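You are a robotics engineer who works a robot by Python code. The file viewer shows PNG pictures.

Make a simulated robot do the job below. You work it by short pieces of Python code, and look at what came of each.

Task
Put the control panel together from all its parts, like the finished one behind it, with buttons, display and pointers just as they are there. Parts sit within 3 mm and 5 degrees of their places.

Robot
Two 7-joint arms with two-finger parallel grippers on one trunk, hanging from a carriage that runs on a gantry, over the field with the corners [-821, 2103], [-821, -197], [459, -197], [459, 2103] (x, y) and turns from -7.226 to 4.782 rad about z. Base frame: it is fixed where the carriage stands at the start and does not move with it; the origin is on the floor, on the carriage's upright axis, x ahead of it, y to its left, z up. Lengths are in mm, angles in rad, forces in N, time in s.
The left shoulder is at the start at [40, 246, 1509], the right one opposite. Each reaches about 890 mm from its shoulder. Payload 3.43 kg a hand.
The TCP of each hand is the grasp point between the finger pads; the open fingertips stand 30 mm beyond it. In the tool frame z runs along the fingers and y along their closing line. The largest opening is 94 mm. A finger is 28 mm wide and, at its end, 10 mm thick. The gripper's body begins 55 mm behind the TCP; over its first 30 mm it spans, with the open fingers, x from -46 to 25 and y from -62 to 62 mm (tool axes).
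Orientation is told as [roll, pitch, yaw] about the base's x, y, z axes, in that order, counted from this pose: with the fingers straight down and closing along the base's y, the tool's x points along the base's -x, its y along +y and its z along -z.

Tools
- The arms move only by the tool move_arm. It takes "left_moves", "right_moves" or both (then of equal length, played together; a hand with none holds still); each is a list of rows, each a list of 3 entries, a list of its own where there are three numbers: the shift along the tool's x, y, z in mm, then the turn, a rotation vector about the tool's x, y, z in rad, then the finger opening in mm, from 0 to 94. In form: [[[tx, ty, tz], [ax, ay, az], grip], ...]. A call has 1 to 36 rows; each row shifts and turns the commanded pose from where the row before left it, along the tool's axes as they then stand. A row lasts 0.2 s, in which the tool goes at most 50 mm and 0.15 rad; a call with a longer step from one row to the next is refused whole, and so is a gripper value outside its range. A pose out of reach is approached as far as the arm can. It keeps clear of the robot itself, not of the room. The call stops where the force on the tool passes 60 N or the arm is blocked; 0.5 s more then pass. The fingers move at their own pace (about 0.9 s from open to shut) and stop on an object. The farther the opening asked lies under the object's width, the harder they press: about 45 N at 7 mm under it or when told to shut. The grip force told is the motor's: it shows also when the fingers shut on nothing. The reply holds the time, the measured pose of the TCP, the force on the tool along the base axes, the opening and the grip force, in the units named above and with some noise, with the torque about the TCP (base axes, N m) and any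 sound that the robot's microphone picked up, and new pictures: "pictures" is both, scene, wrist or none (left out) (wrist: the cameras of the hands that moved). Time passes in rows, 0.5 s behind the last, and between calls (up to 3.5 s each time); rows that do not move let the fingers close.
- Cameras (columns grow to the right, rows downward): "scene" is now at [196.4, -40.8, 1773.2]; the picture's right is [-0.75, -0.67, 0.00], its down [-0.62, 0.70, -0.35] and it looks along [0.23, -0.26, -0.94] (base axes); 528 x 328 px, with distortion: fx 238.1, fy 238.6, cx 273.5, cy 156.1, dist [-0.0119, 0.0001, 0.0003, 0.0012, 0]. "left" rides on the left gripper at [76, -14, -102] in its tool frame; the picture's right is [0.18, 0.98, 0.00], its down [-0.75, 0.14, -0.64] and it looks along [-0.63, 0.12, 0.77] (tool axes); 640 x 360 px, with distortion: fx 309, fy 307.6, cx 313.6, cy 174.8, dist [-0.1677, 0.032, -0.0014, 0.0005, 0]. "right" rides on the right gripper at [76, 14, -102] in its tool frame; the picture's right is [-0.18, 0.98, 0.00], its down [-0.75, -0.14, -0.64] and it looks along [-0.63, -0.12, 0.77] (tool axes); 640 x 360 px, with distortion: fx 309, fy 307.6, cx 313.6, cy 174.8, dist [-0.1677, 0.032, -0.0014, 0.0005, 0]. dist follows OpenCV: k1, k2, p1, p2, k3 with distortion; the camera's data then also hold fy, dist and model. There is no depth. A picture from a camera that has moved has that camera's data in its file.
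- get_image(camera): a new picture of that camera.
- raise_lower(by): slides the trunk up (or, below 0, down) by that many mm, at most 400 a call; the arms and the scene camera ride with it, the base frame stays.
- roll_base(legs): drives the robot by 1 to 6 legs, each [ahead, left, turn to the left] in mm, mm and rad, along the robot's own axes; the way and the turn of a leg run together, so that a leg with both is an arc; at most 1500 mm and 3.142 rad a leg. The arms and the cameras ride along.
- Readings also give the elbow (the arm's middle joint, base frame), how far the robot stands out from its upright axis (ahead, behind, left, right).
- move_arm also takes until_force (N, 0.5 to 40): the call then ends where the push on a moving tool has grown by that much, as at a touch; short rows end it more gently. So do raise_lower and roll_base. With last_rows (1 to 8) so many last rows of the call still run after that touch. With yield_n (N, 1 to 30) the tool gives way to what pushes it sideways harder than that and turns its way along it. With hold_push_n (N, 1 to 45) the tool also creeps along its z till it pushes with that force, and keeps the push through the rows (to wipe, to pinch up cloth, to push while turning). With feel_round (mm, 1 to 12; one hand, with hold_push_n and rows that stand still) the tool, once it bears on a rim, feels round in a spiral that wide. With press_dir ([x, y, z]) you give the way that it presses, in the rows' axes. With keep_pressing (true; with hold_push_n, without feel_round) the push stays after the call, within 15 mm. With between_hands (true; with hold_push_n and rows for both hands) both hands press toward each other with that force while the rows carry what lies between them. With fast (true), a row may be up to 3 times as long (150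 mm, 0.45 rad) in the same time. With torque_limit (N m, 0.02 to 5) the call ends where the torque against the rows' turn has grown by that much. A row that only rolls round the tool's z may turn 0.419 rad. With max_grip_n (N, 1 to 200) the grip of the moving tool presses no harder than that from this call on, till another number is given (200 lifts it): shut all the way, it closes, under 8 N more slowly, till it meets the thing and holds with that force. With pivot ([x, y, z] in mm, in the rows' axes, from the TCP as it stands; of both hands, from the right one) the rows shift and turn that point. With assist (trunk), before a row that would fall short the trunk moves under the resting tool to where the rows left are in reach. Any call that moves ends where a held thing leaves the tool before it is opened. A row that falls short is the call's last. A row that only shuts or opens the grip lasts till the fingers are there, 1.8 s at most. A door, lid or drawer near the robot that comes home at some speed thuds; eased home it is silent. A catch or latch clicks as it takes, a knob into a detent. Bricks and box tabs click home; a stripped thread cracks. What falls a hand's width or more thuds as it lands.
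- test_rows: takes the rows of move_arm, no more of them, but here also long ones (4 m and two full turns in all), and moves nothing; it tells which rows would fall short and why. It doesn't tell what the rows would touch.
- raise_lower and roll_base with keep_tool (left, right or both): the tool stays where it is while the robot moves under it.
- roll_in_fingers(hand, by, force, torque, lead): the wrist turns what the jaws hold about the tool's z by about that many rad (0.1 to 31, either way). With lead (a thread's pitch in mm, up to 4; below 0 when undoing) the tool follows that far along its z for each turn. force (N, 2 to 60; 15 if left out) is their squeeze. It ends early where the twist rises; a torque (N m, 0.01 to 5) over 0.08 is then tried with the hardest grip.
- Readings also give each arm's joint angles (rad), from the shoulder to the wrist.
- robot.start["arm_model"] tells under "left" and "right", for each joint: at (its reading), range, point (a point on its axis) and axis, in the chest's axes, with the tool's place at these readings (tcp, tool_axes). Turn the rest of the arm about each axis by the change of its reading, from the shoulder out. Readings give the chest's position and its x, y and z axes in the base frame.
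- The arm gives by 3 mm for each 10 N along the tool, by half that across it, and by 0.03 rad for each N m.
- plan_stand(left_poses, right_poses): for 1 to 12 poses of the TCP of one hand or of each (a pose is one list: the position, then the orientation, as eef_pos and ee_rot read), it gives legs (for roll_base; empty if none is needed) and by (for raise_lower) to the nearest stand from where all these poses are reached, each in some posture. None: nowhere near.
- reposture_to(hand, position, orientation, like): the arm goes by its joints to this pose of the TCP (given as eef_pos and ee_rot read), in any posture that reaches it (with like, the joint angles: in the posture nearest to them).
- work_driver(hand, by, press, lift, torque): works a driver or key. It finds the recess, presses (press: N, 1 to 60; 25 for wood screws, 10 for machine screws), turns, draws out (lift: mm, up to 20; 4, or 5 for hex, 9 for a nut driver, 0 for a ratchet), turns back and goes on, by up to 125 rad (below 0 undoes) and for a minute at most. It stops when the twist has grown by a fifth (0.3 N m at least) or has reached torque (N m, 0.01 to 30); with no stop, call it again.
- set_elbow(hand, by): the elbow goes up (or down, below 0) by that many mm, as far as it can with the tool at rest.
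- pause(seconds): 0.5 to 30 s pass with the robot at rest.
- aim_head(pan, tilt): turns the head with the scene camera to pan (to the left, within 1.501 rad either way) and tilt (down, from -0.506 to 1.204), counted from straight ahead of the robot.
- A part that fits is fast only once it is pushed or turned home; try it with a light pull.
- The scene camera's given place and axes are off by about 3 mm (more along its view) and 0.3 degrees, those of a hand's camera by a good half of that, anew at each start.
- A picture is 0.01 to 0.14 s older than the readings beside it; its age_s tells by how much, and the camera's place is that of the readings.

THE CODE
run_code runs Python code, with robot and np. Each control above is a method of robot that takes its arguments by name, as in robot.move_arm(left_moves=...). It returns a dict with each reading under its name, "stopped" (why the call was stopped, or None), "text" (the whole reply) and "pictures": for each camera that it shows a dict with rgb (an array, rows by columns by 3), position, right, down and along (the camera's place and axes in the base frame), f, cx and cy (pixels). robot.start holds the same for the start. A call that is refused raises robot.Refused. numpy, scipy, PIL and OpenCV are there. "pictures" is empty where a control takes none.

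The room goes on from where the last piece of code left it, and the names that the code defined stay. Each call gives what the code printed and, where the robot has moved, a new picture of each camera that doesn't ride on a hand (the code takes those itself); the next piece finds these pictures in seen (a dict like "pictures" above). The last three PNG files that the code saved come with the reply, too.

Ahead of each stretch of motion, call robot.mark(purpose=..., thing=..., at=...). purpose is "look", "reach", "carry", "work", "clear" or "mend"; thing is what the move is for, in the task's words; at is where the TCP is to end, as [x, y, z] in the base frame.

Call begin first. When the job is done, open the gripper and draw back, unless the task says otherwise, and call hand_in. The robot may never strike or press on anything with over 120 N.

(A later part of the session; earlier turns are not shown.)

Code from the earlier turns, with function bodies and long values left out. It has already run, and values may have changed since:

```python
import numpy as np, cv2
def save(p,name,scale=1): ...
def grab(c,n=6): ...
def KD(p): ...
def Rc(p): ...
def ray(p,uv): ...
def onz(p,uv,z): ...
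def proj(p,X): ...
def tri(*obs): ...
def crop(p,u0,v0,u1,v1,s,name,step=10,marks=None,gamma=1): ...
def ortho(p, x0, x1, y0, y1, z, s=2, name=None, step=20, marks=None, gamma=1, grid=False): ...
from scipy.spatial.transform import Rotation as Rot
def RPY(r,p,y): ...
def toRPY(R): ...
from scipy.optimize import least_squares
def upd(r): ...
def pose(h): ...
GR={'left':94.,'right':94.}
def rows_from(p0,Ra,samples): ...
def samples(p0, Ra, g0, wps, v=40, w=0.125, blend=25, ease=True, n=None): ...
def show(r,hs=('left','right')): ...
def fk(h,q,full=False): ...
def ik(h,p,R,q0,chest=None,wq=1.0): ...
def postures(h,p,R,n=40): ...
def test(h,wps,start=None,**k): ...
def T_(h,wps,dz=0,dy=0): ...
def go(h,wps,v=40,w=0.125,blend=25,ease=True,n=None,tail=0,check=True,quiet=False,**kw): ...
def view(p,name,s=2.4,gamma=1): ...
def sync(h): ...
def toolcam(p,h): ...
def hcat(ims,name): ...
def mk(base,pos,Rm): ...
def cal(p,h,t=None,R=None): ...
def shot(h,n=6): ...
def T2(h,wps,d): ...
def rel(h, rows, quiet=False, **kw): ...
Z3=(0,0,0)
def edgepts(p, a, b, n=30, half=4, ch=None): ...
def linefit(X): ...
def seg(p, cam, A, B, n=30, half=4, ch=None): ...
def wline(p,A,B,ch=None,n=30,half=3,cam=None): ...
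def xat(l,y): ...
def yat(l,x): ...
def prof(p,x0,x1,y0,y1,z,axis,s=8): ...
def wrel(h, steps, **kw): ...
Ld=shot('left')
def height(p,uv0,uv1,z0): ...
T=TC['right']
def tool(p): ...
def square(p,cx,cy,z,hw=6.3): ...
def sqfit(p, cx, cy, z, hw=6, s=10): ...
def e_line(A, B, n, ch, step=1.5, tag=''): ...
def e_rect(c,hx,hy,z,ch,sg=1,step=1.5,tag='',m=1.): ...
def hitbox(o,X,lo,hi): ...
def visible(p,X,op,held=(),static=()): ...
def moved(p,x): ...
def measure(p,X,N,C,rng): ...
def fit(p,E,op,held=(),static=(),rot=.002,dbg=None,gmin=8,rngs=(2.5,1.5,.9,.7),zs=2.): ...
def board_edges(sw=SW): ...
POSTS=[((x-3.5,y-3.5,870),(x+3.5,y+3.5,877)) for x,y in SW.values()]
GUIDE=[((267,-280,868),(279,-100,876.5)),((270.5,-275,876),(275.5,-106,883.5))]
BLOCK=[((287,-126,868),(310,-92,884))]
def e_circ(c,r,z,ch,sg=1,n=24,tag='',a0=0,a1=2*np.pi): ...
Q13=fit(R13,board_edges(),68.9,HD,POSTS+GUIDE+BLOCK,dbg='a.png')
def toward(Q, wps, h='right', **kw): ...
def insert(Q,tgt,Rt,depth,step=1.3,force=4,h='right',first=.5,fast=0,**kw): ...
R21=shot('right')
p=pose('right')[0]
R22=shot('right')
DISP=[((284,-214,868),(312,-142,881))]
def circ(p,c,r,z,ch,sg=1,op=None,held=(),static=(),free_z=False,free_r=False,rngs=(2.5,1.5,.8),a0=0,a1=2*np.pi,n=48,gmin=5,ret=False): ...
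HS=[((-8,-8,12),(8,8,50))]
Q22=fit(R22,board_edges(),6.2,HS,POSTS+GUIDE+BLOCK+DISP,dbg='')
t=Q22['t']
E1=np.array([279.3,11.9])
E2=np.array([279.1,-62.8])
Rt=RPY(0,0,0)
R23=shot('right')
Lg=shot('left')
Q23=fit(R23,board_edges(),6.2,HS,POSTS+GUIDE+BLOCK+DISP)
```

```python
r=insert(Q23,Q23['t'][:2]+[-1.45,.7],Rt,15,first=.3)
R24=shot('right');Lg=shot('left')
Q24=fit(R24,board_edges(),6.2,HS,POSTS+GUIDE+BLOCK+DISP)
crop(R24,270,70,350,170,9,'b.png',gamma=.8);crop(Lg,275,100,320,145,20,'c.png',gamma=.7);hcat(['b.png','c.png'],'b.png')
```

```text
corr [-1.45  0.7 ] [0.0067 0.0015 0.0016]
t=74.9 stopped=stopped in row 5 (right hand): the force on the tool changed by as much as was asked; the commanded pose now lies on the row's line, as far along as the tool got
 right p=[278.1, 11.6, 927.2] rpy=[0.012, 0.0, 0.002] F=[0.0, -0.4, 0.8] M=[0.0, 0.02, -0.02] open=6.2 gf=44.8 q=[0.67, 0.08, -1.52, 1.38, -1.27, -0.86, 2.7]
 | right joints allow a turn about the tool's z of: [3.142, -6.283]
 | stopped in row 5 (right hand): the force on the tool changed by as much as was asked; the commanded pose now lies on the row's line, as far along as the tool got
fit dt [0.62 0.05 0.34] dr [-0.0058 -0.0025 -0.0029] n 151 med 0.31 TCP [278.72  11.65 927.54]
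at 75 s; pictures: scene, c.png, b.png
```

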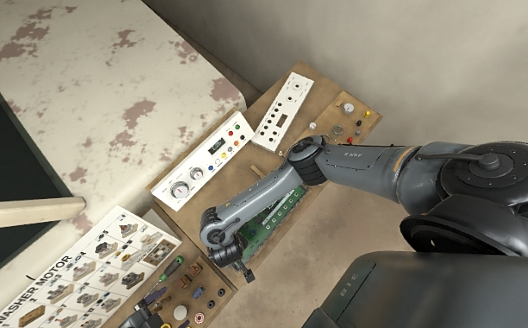

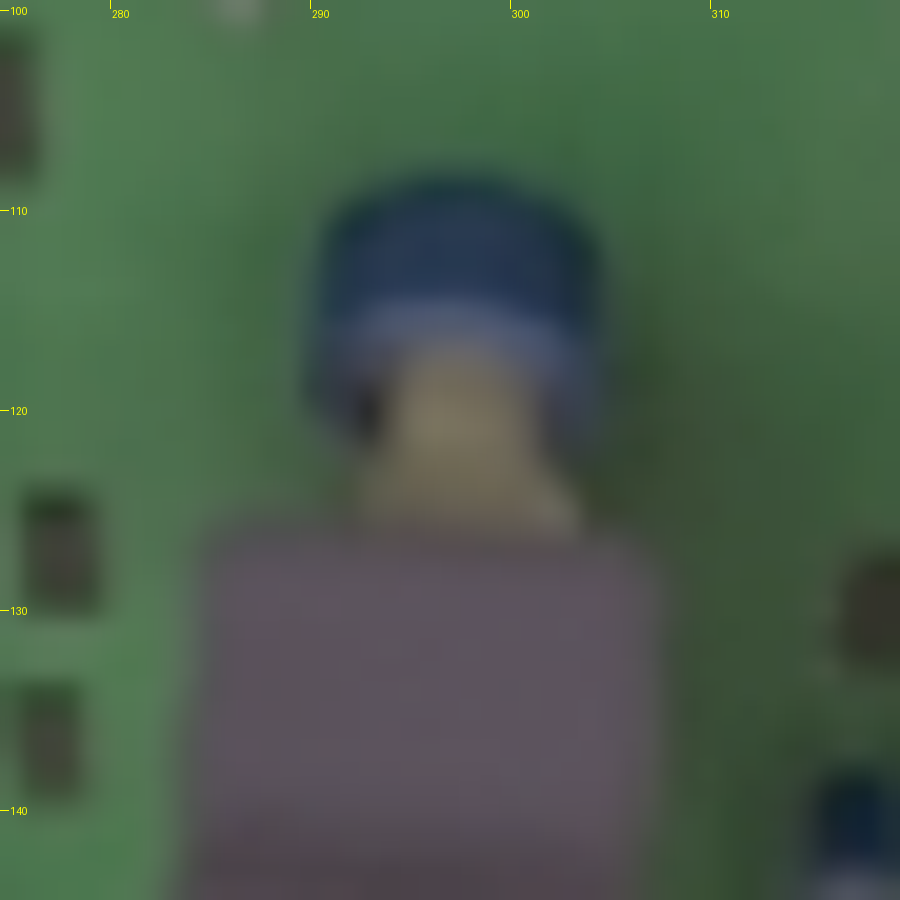

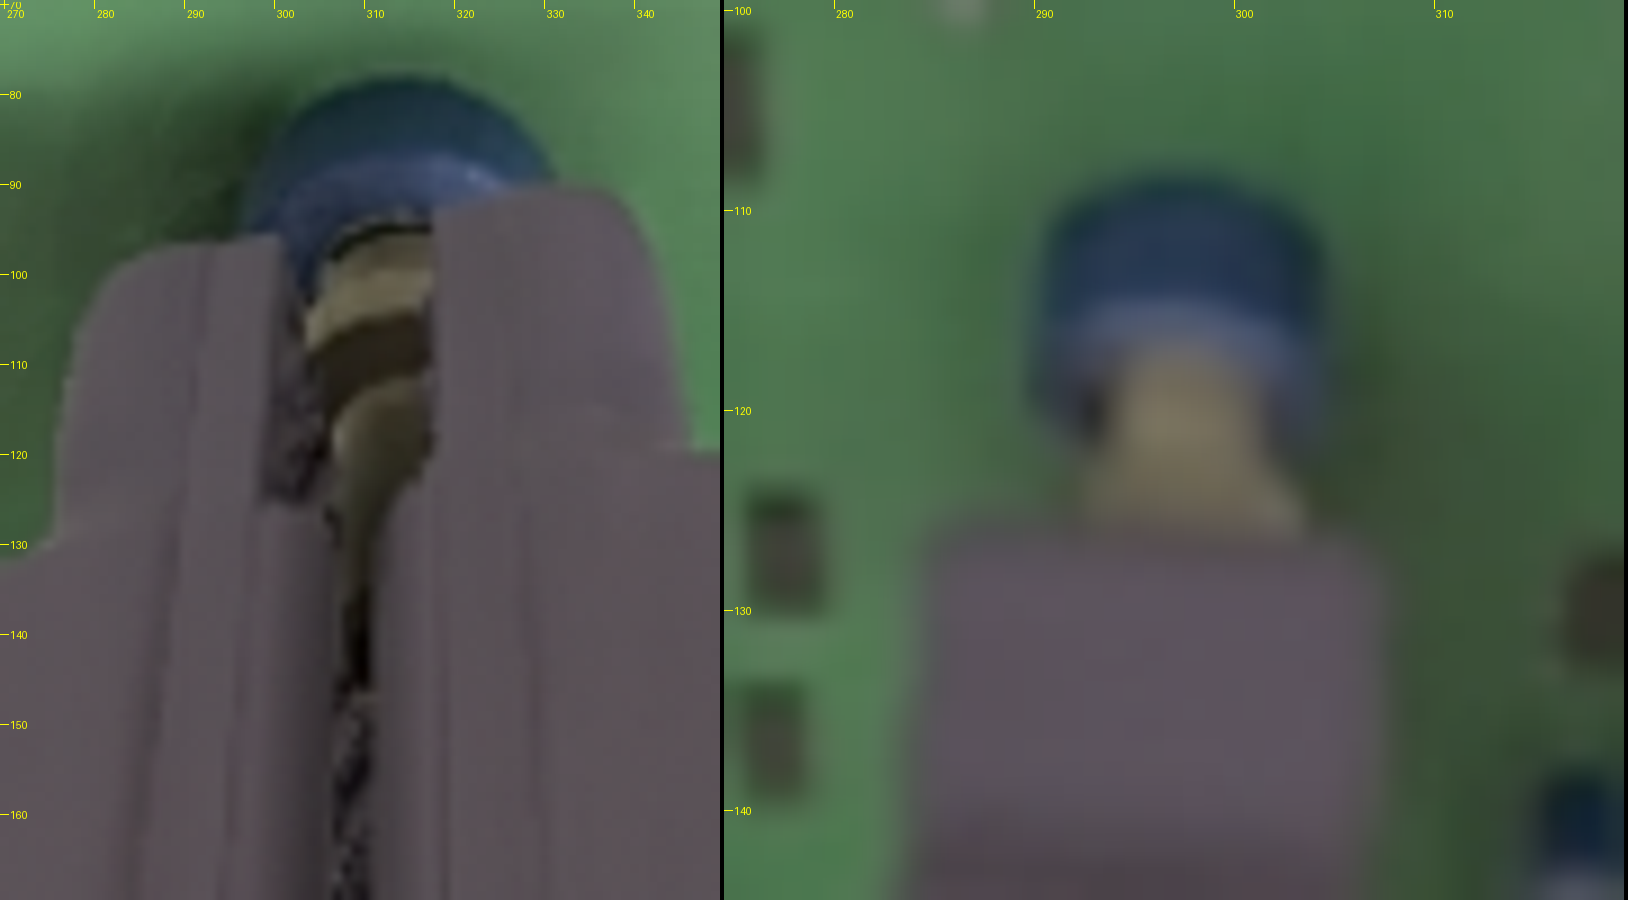

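```python
robot.mark(purpose='work',thing='first knob shaft',at=[278.6,11.7,918])
r=rel('right',[(Z3,(.004,0,0),0)]+[(Z3,Z3,0)]*7,hold_push_n=15)
R25=shot('right');Lg=shot('left')
Q25=fit(R25,board_edges(),6.2,HS,POSTS+GUIDE+BLOCK+DISP)
crop(R25,270,70,350,170,9,'b.png',gamma=.8);crop(Lg,275,100,320,145,20,'c.png',gamma=.7);hcat(['b.png','c.png'],'b.png')
```

```text
t=76.7 stopped=None
 right p=[278.2, 11.7, 918.7] rpy=[0.007, 0.001, 0.004] F=[-1.5, -3.3, 13.8] M=[-0.16, 0.03, -0.03] open=6.2 gf=44.8 q=[0.67, 0.08, -1.53, 1.34, -1.23, -0.85, 2.65]
 | right joints allow a turn about the tool's z of: [2.967, -6.283]
fit dt [ 0.43 -0.07 -0.4 ] dr [-0.0042 -0.0015  0.0018] n 130 med 0.31 TCP [278.63  11.63 918.3 ]
at 77 s; pictures: scene, c.png, b.png
```

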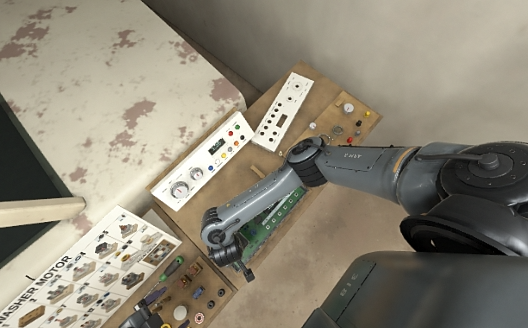

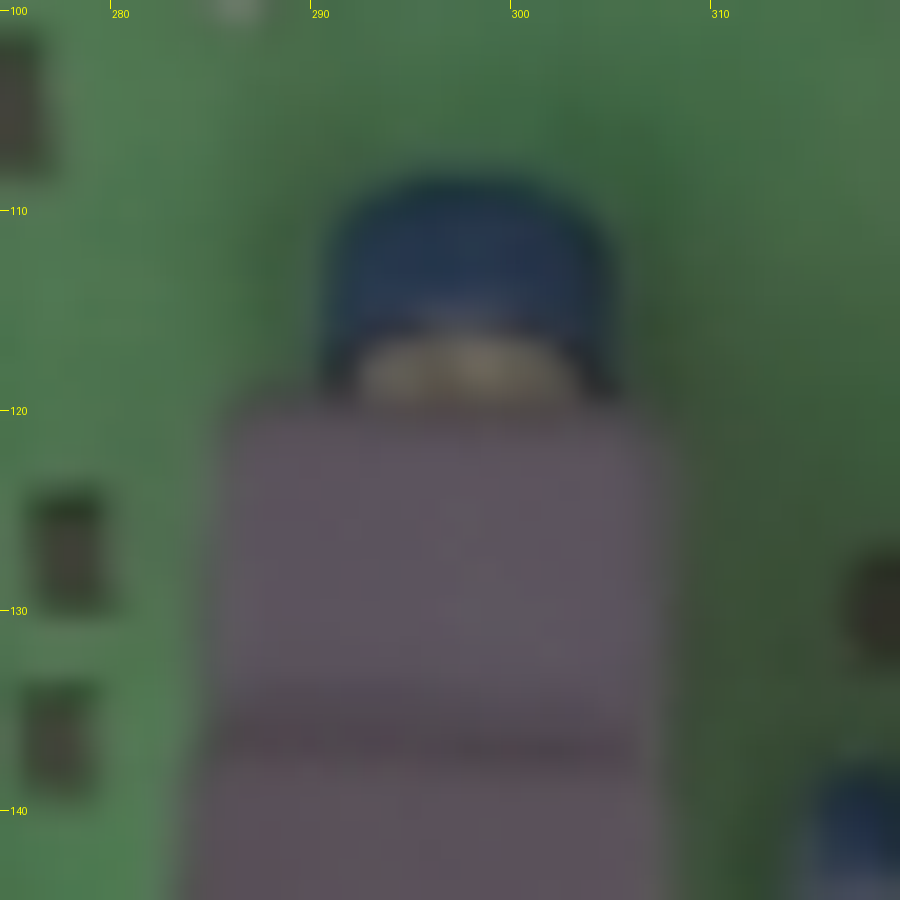

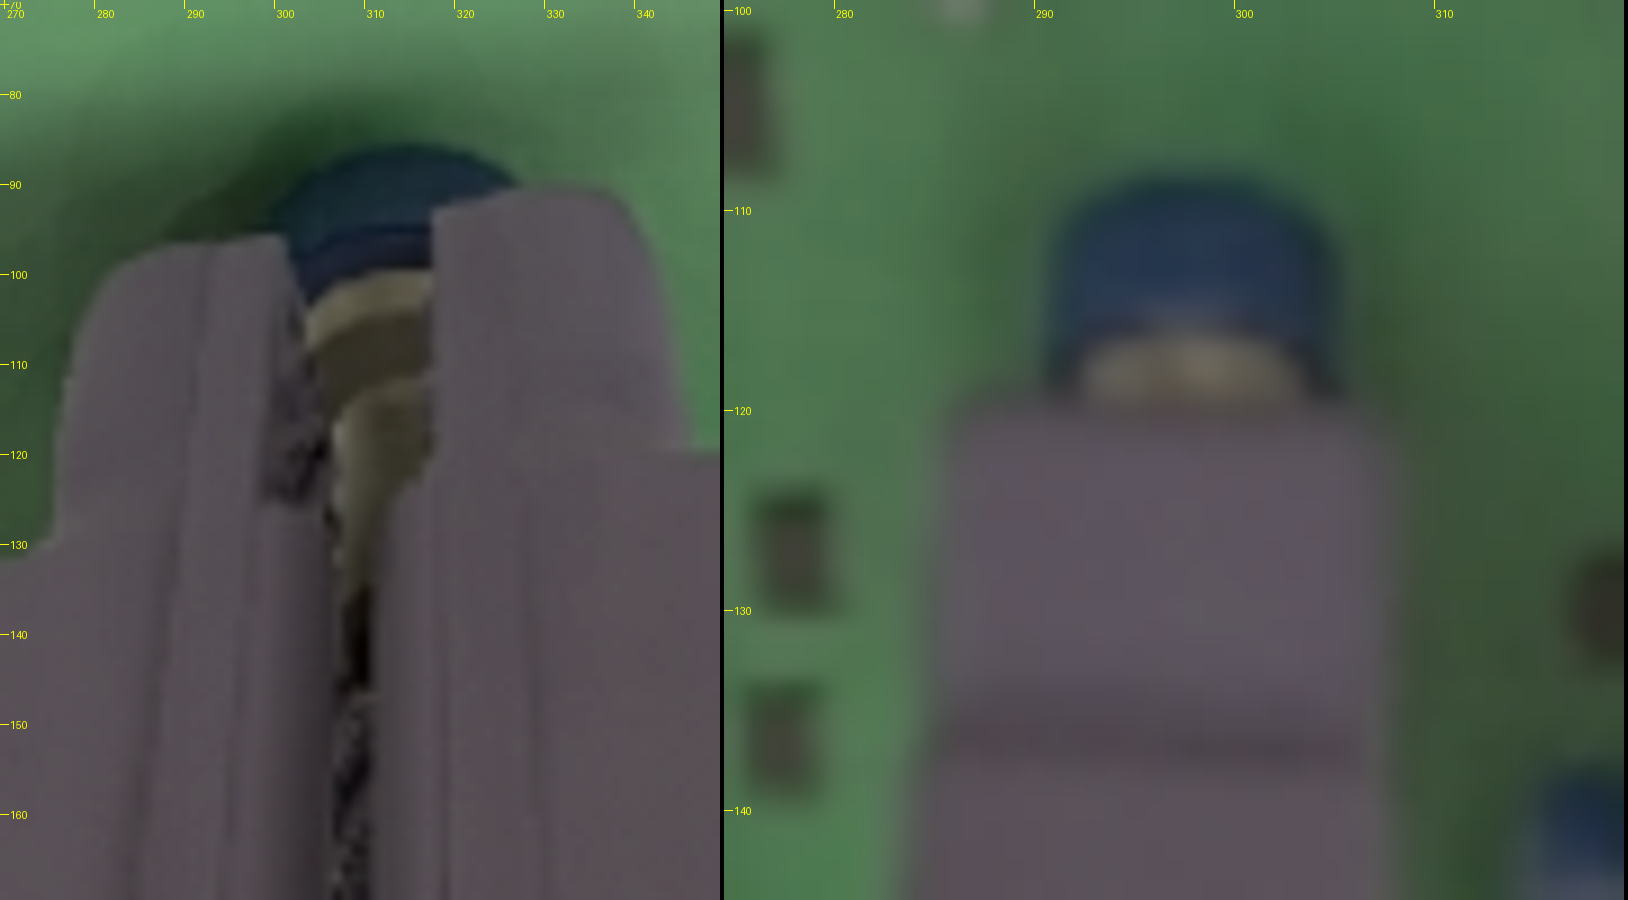

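```python
r=rel('right',[((0,0,-2.5),Z3,0)]*2+[((0,0,-1.8),Z3,0),(Z3,Z3,0),(Z3,Z3,0)])
R26=shot('right');Lg=shot('left')
Q26=fit(R26,board_edges(),6.2,HS,POSTS+GUIDE+BLOCK+DISP)
crop(R26,270,70,350,170,9,'b.png',gamma=.8);crop(Lg,275,100,320,145,20,'c.png',gamma=.7);hcat(['b.png','c.png'],'b.png')
```

```text
t=77.8 stopped=None
 right p=[276.8, 12.0, 920.6] rpy=[0.009, 0.001, 0.002] F=[0.3, -1.0, -0.4] M=[0.02, 0.02, 0.04] open=6.2 gf=44.9 q=[0.66, 0.08, -1.52, 1.35, -1.24, -0.86, 2.66]
 | right joints allow a turn about the tool's z of: [2.967, -6.283]
fit dt [ 1.51 -0.49  0.32] dr [-0.0034 -0.0029  0.0006] n 132 med 0.31 TCP [278.31  11.51 920.92]
at 78 s; pictures: scene, c.png, b.png
```

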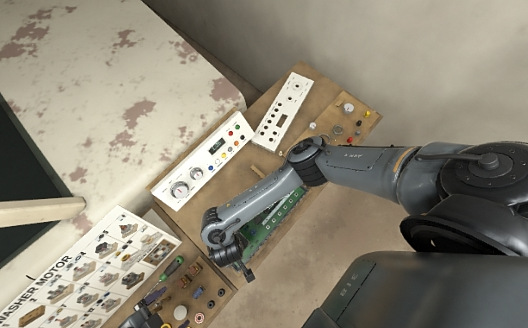

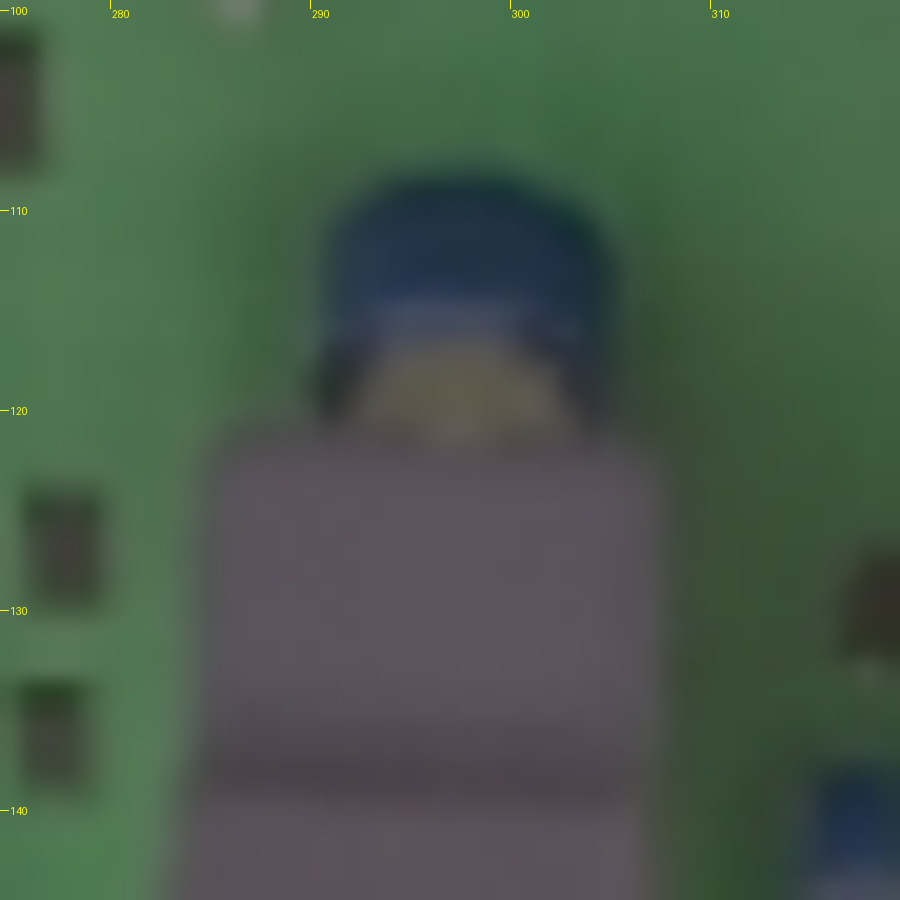

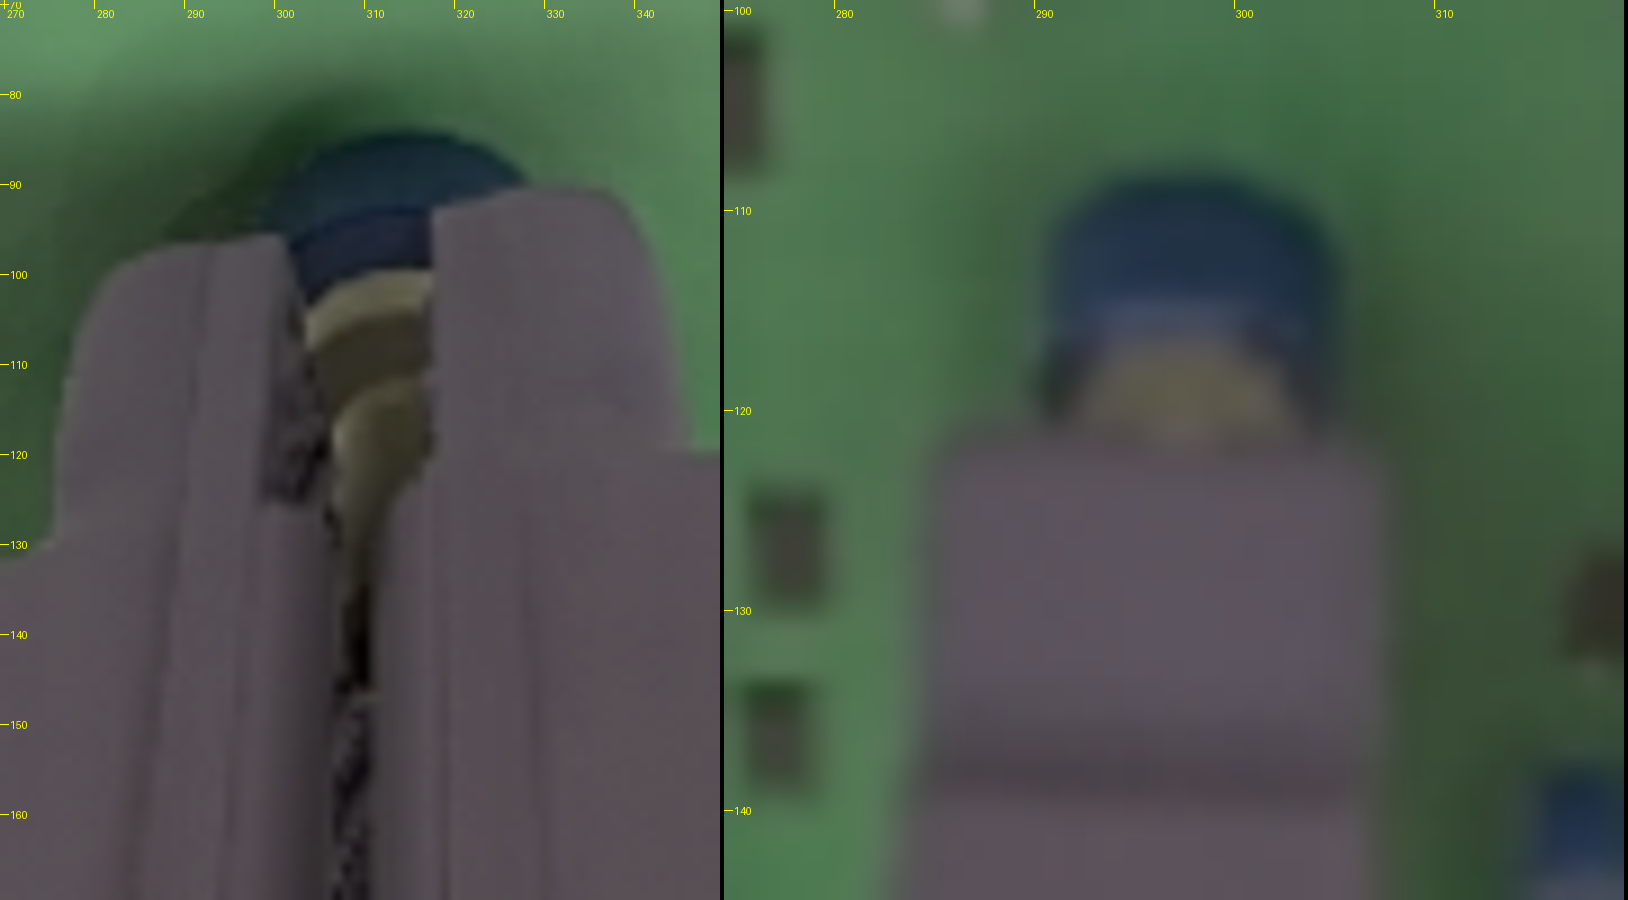

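```python
robot.mark(purpose='clear',thing='first knob shaft',at=[278,12,945])
r=rel('right',[((0,0,2.6),Z3,0),(Z3,Z3,0),(Z3,Z3,22)],quiet=True)
p=pose('right')[0]
robot.mark(purpose='reach',thing='second knob shaft',at=[409,-361.5,890])
r=go('right',[(p+[0,0,32],RPY(0,0,0),22),((385,-320,945),None,22),((408,-361,925),None,22),((408.5,-361.3,912),None,22)],blend=9,tail=1)
R27=shot('right');Lg=shot('left')
crop(R27,0,0,640,240,2,'a.png',step=40,gamma=.8)
crop(R27,270,70,350,170,9,'b.png',gamma=.8);crop(Lg,275,100,320,145,20,'c.png',gamma=.7);hcat(['b.png','c.png'],'b.png')
```

```text
t=82.1 stopped=None
 right p=[410.5, -362.2, 912.5] rpy=[-0.002, 0.002, 0.005] F=[-0.1, 0.5, -0.3] M=[0.0, -0.01, 0.01] open=22.0 gf=0.0 q=[0.74, 0.83, -1.38, 1.38, -1.0, -0.43, 1.94]
 | right joints allow a turn about the tool's z of: [4.363, -5.411]
 rows 15 err [ 2.  -0.9  0.5]
at 82 s; pictures: scene, a.png, c.png, b.png
```

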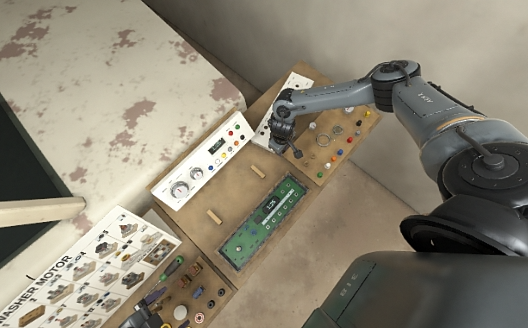

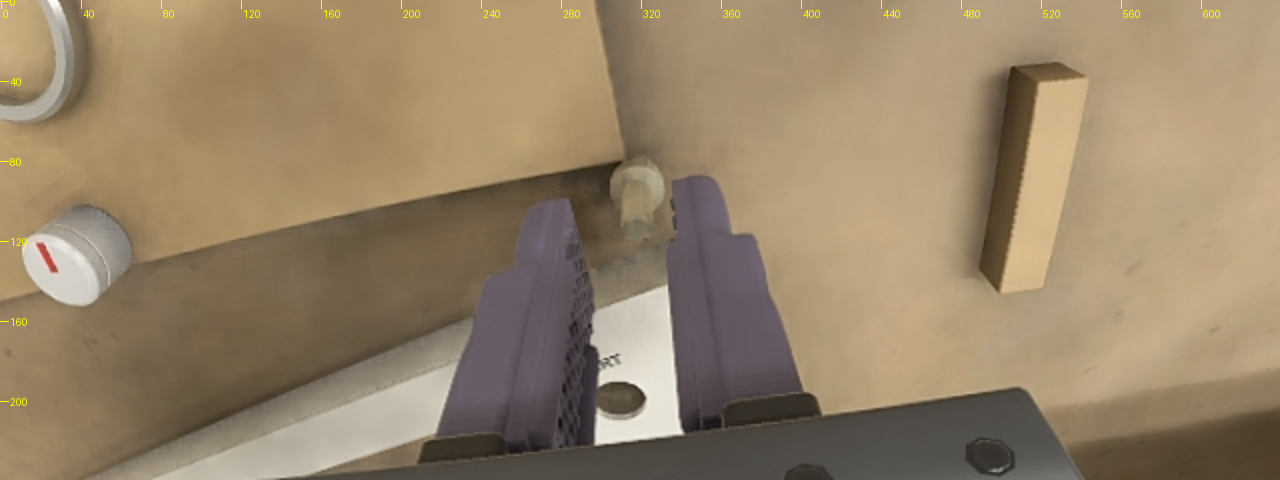

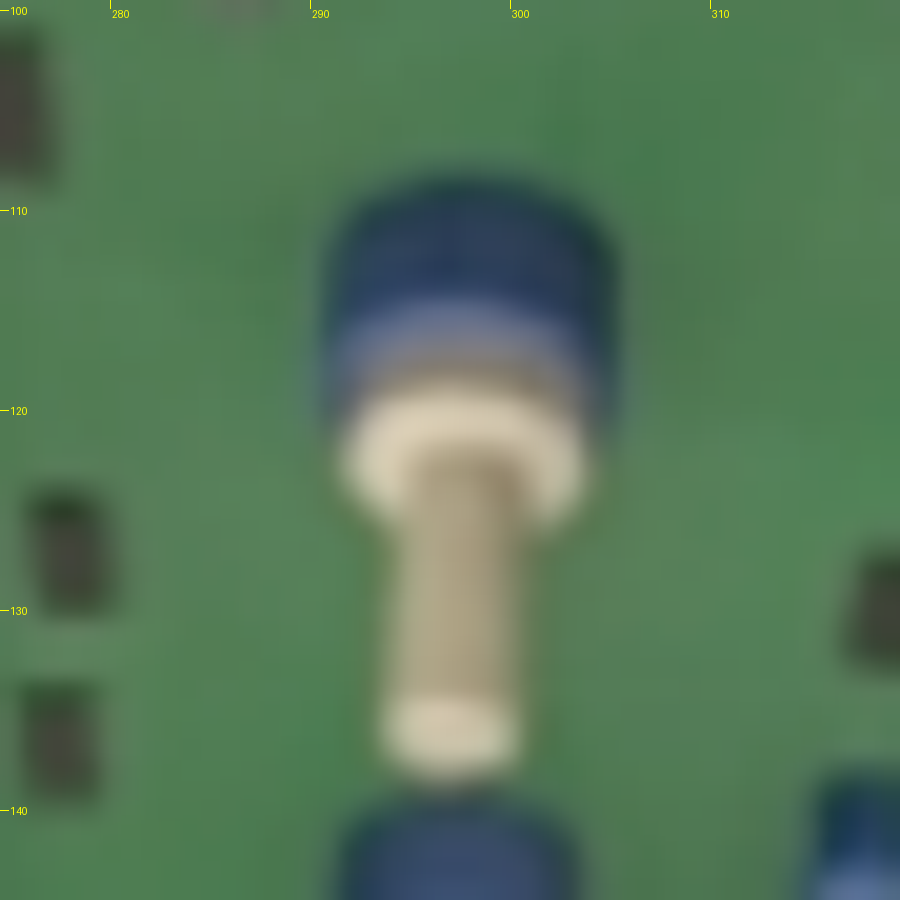

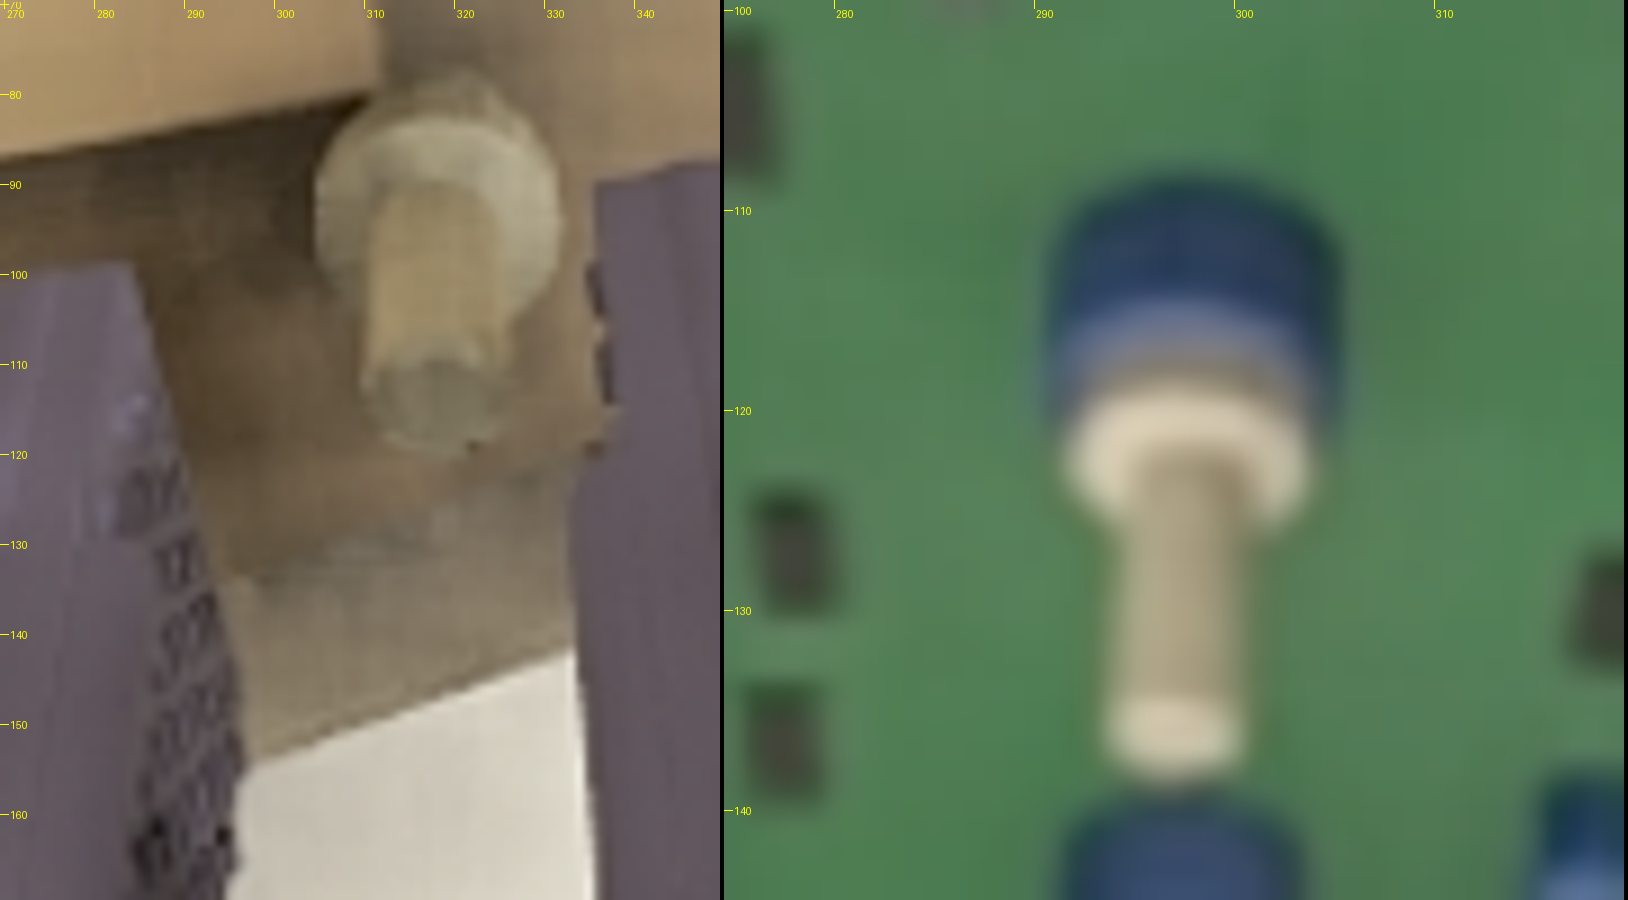

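```python
a=onz(R27,(317.3,113),876.8);b=onz(R27,(318.3,94.3),855.2);print(a,b)
c=(a+b)/2
r=toward(R27,[((c[0],c[1],890.5),RPY(0,0,0),22)],v=9)
R28=shot('right')
r=rel('right',[(Z3,Z3,0)],quiet=True);print(r['right_opening'])
robot.mark(purpose='carry',thing='second knob shaft',at=[279,-62.8,918])
p=pose('right')[0]
r=go('right',[(p+[0,0,27],RPY(0,0,0),0),(p+[-22,40,58],None,0),((283,-85,946),None,0),((278.5,-63,934),None,0)],blend=12,tail=2)
R29=shot('right');Lg=shot('left')
Q29=fit(R29,board_edges(),6.2,HS,POSTS+GUIDE+BLOCK+DISP)
c=circ(Q29,E2,10,878.4,(0,0,1),op=6.2,held=HS,a0=2,a1=4.3)
c0=circ(Q29,E2,10,868.6,(0,-1,0),op=6.2,held=HS,a0=2.2,a1=4.1)
crop(R28,270,80,350,170,10,'a.png',gamma=.9)
crop(R29,270,70,350,170,9,'b.png',gamma=.8);crop(Lg,275,125,320,170,20,'c.png',gamma=.7);hcat(['b.png','c.png'],'b.png')
```

```text
[ 409.6700959  -360.73408374  876.8       ] [ 409.855057   -360.07693686  855.2       ]
t=83.6 stopped=None
 right p=[409.1, -360.1, 891.1] rpy=[-0.004, 0.001, -0.004] F=[-0.3, 0.1, -0.5] M=[0.01, 0.0, -0.01] open=22.0 gf=0.1 q=[0.71, 0.79, -1.39, 1.31, -0.95, -0.42, 1.9]
 | right joints allow a turn about the tool's z of: [4.189, -5.411]
 rows 5 err [-0.7  0.3  0.6]
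6.2
t=87.5 stopped=None
 right p=[277.9, -63.3, 934.5] rpy=[0.003, -0.005, 0.004] F=[0.5, 0.6, -0.7] M=[-0.03, 0.03, 0.0] open=6.2 gf=44.6 q=[0.65, 0.3, -1.48, 1.58, -1.3, -0.87, 2.68]
 | right joints allow a turn about the tool's z of: [3.665, -6.283]
 rows 14 err [-0.6 -0.3  0.5]
fit dt [0.66 0.24 0.54] dr [-0.0056 -0.0014 -0.0006] n 231 med 0.34 TCP [278.56 -63.06 935.04]
circ [279.48 -62.78 878.4   10.  ] n 41 med 0.04
circ [279.06 -62.65 868.6   10.  ] n 44 med 0.05
at 87 s; pictures: scene, a.png, c.png, b.png
```

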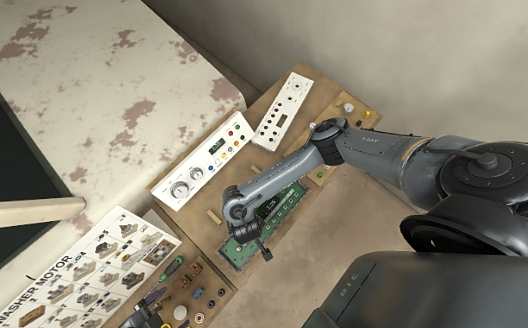

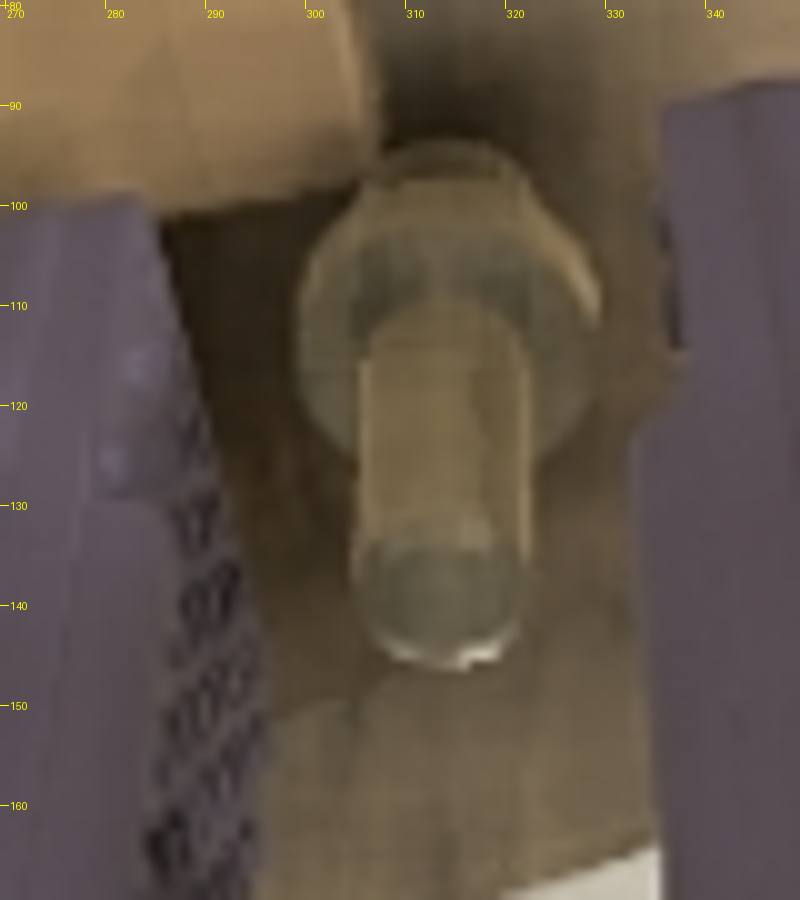

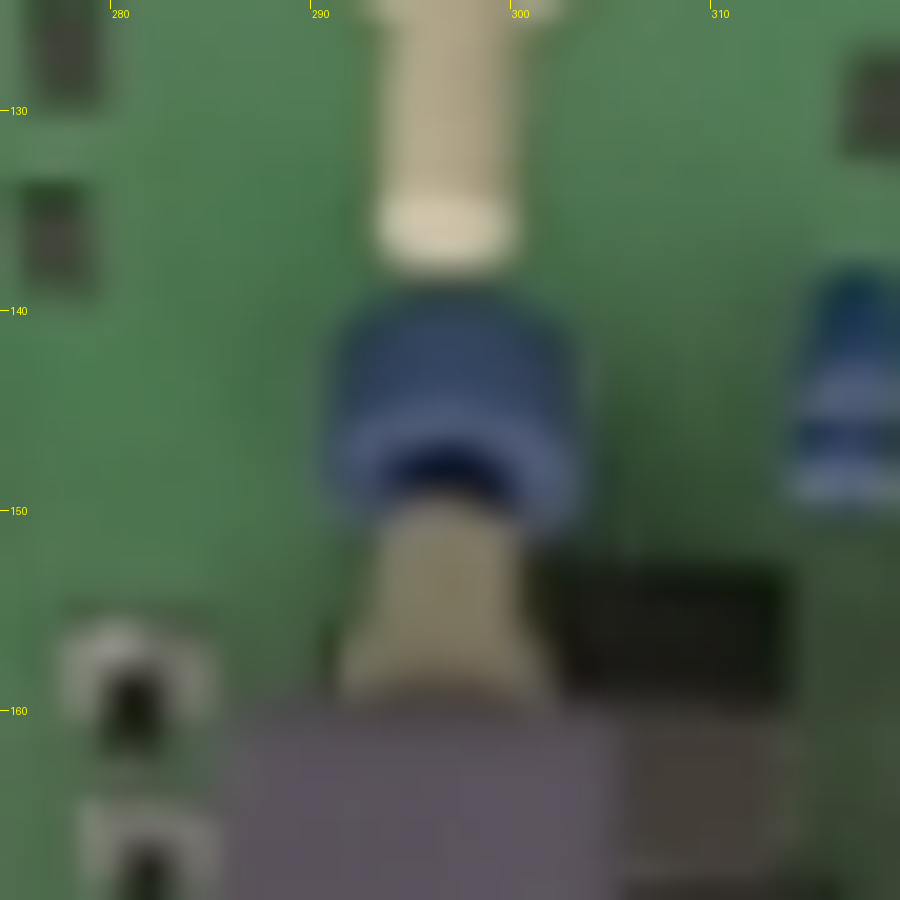

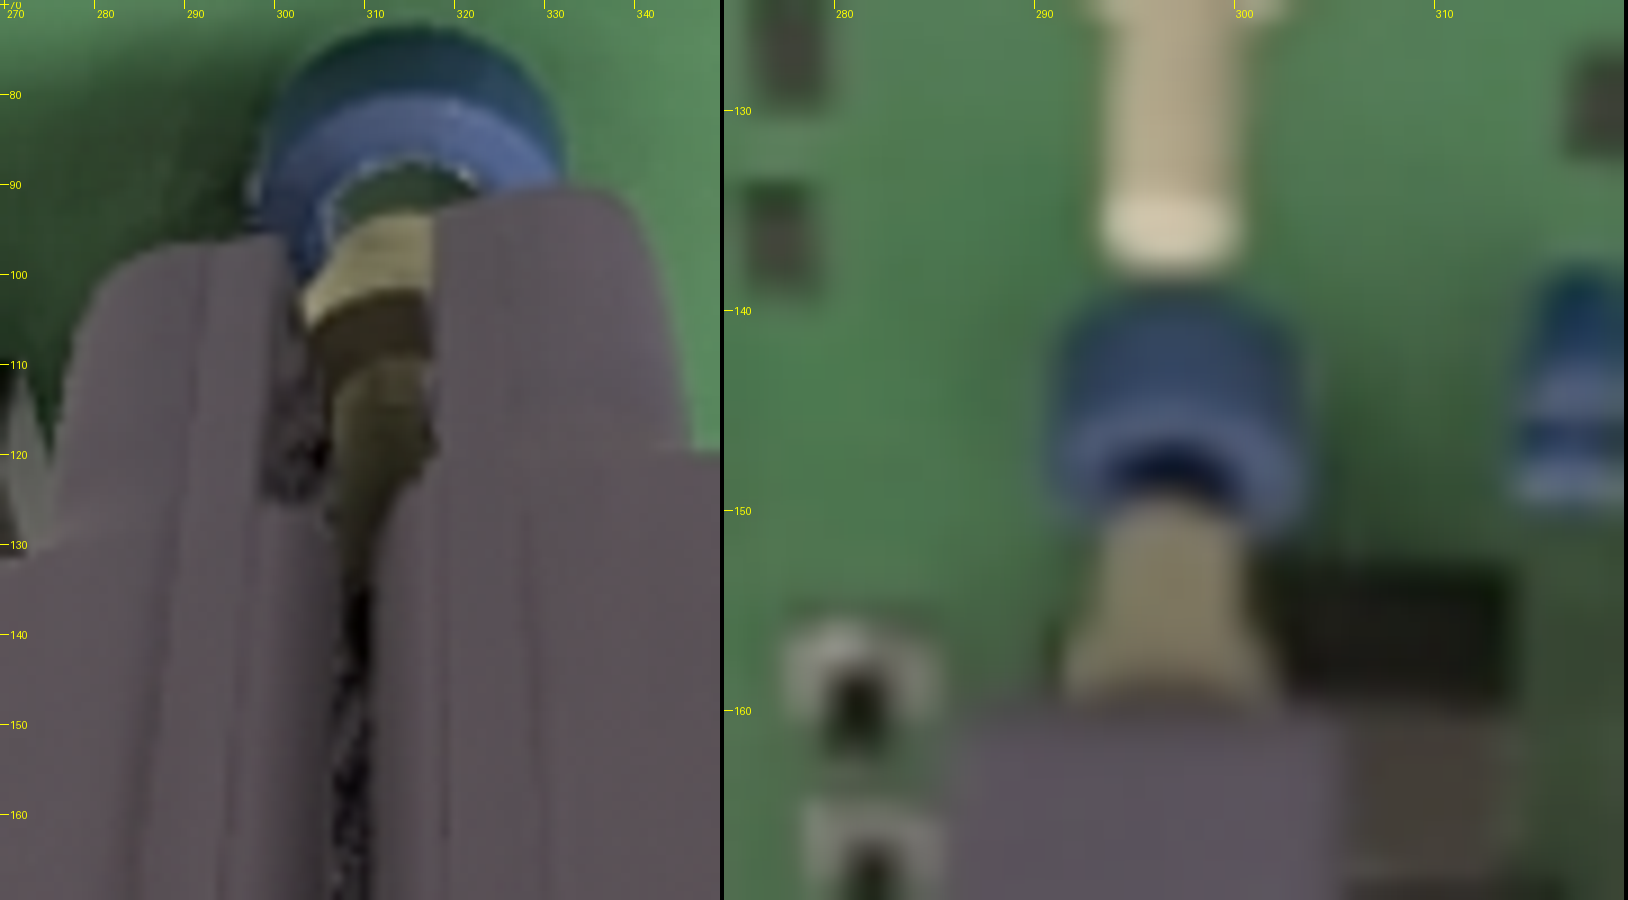

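```python
def push_in(Q,d,Rt,F=12,n=7,h='right',drop=0,**kw):
    w=Rot.from_matrix(Rt@Q['R'].T).as_rotvec() if Rt is not None else np.zeros(3);R=Q['R'];g=GR[h]
    print('corr',np.round(d,2),w.round(4))
    return rel(h,[(R.T@np.r_[d,-drop],R.T@w,g)]+[(Z3,Z3,g)]*n,hold_push_n=F,**kw)
r=push_in(Q29,[.25,.45],None,12,8)
R30=shot('right');Lg=shot('left')
Q30=fit(R30,board_edges(),6.2,HS,POSTS+GUIDE+BLOCK+DISP)
crop(R30,270,70,350,170,9,'b.png',gamma=.8);crop(Lg,275,125,320,170,20,'c.png',gamma=.7);hcat(['b.png','c.png'],'b.png')
```

```text
corr [0.25 0.45] [0. 0. 0.]
t=89.4 stopped=None
 right p=[277.2, -62.4, 919.5] rpy=[0.0, -0.003, 0.006] F=[-1.3, -2.1, 9.3] M=[-0.1, 0.06, -0.01] open=6.2 gf=45.0 q=[0.64, 0.29, -1.49, 1.54, -1.23, -0.87, 2.62]
 | right joints allow a turn about the tool's z of: [3.491, -6.283]
fit dt [ 1.63 -0.3   0.02] dr [-0.0037 -0.0011 -0.0018] n 213 med 0.29 TCP [278.83 -62.7  919.52]
at 89 s; pictures: scene, c.png, b.png
```

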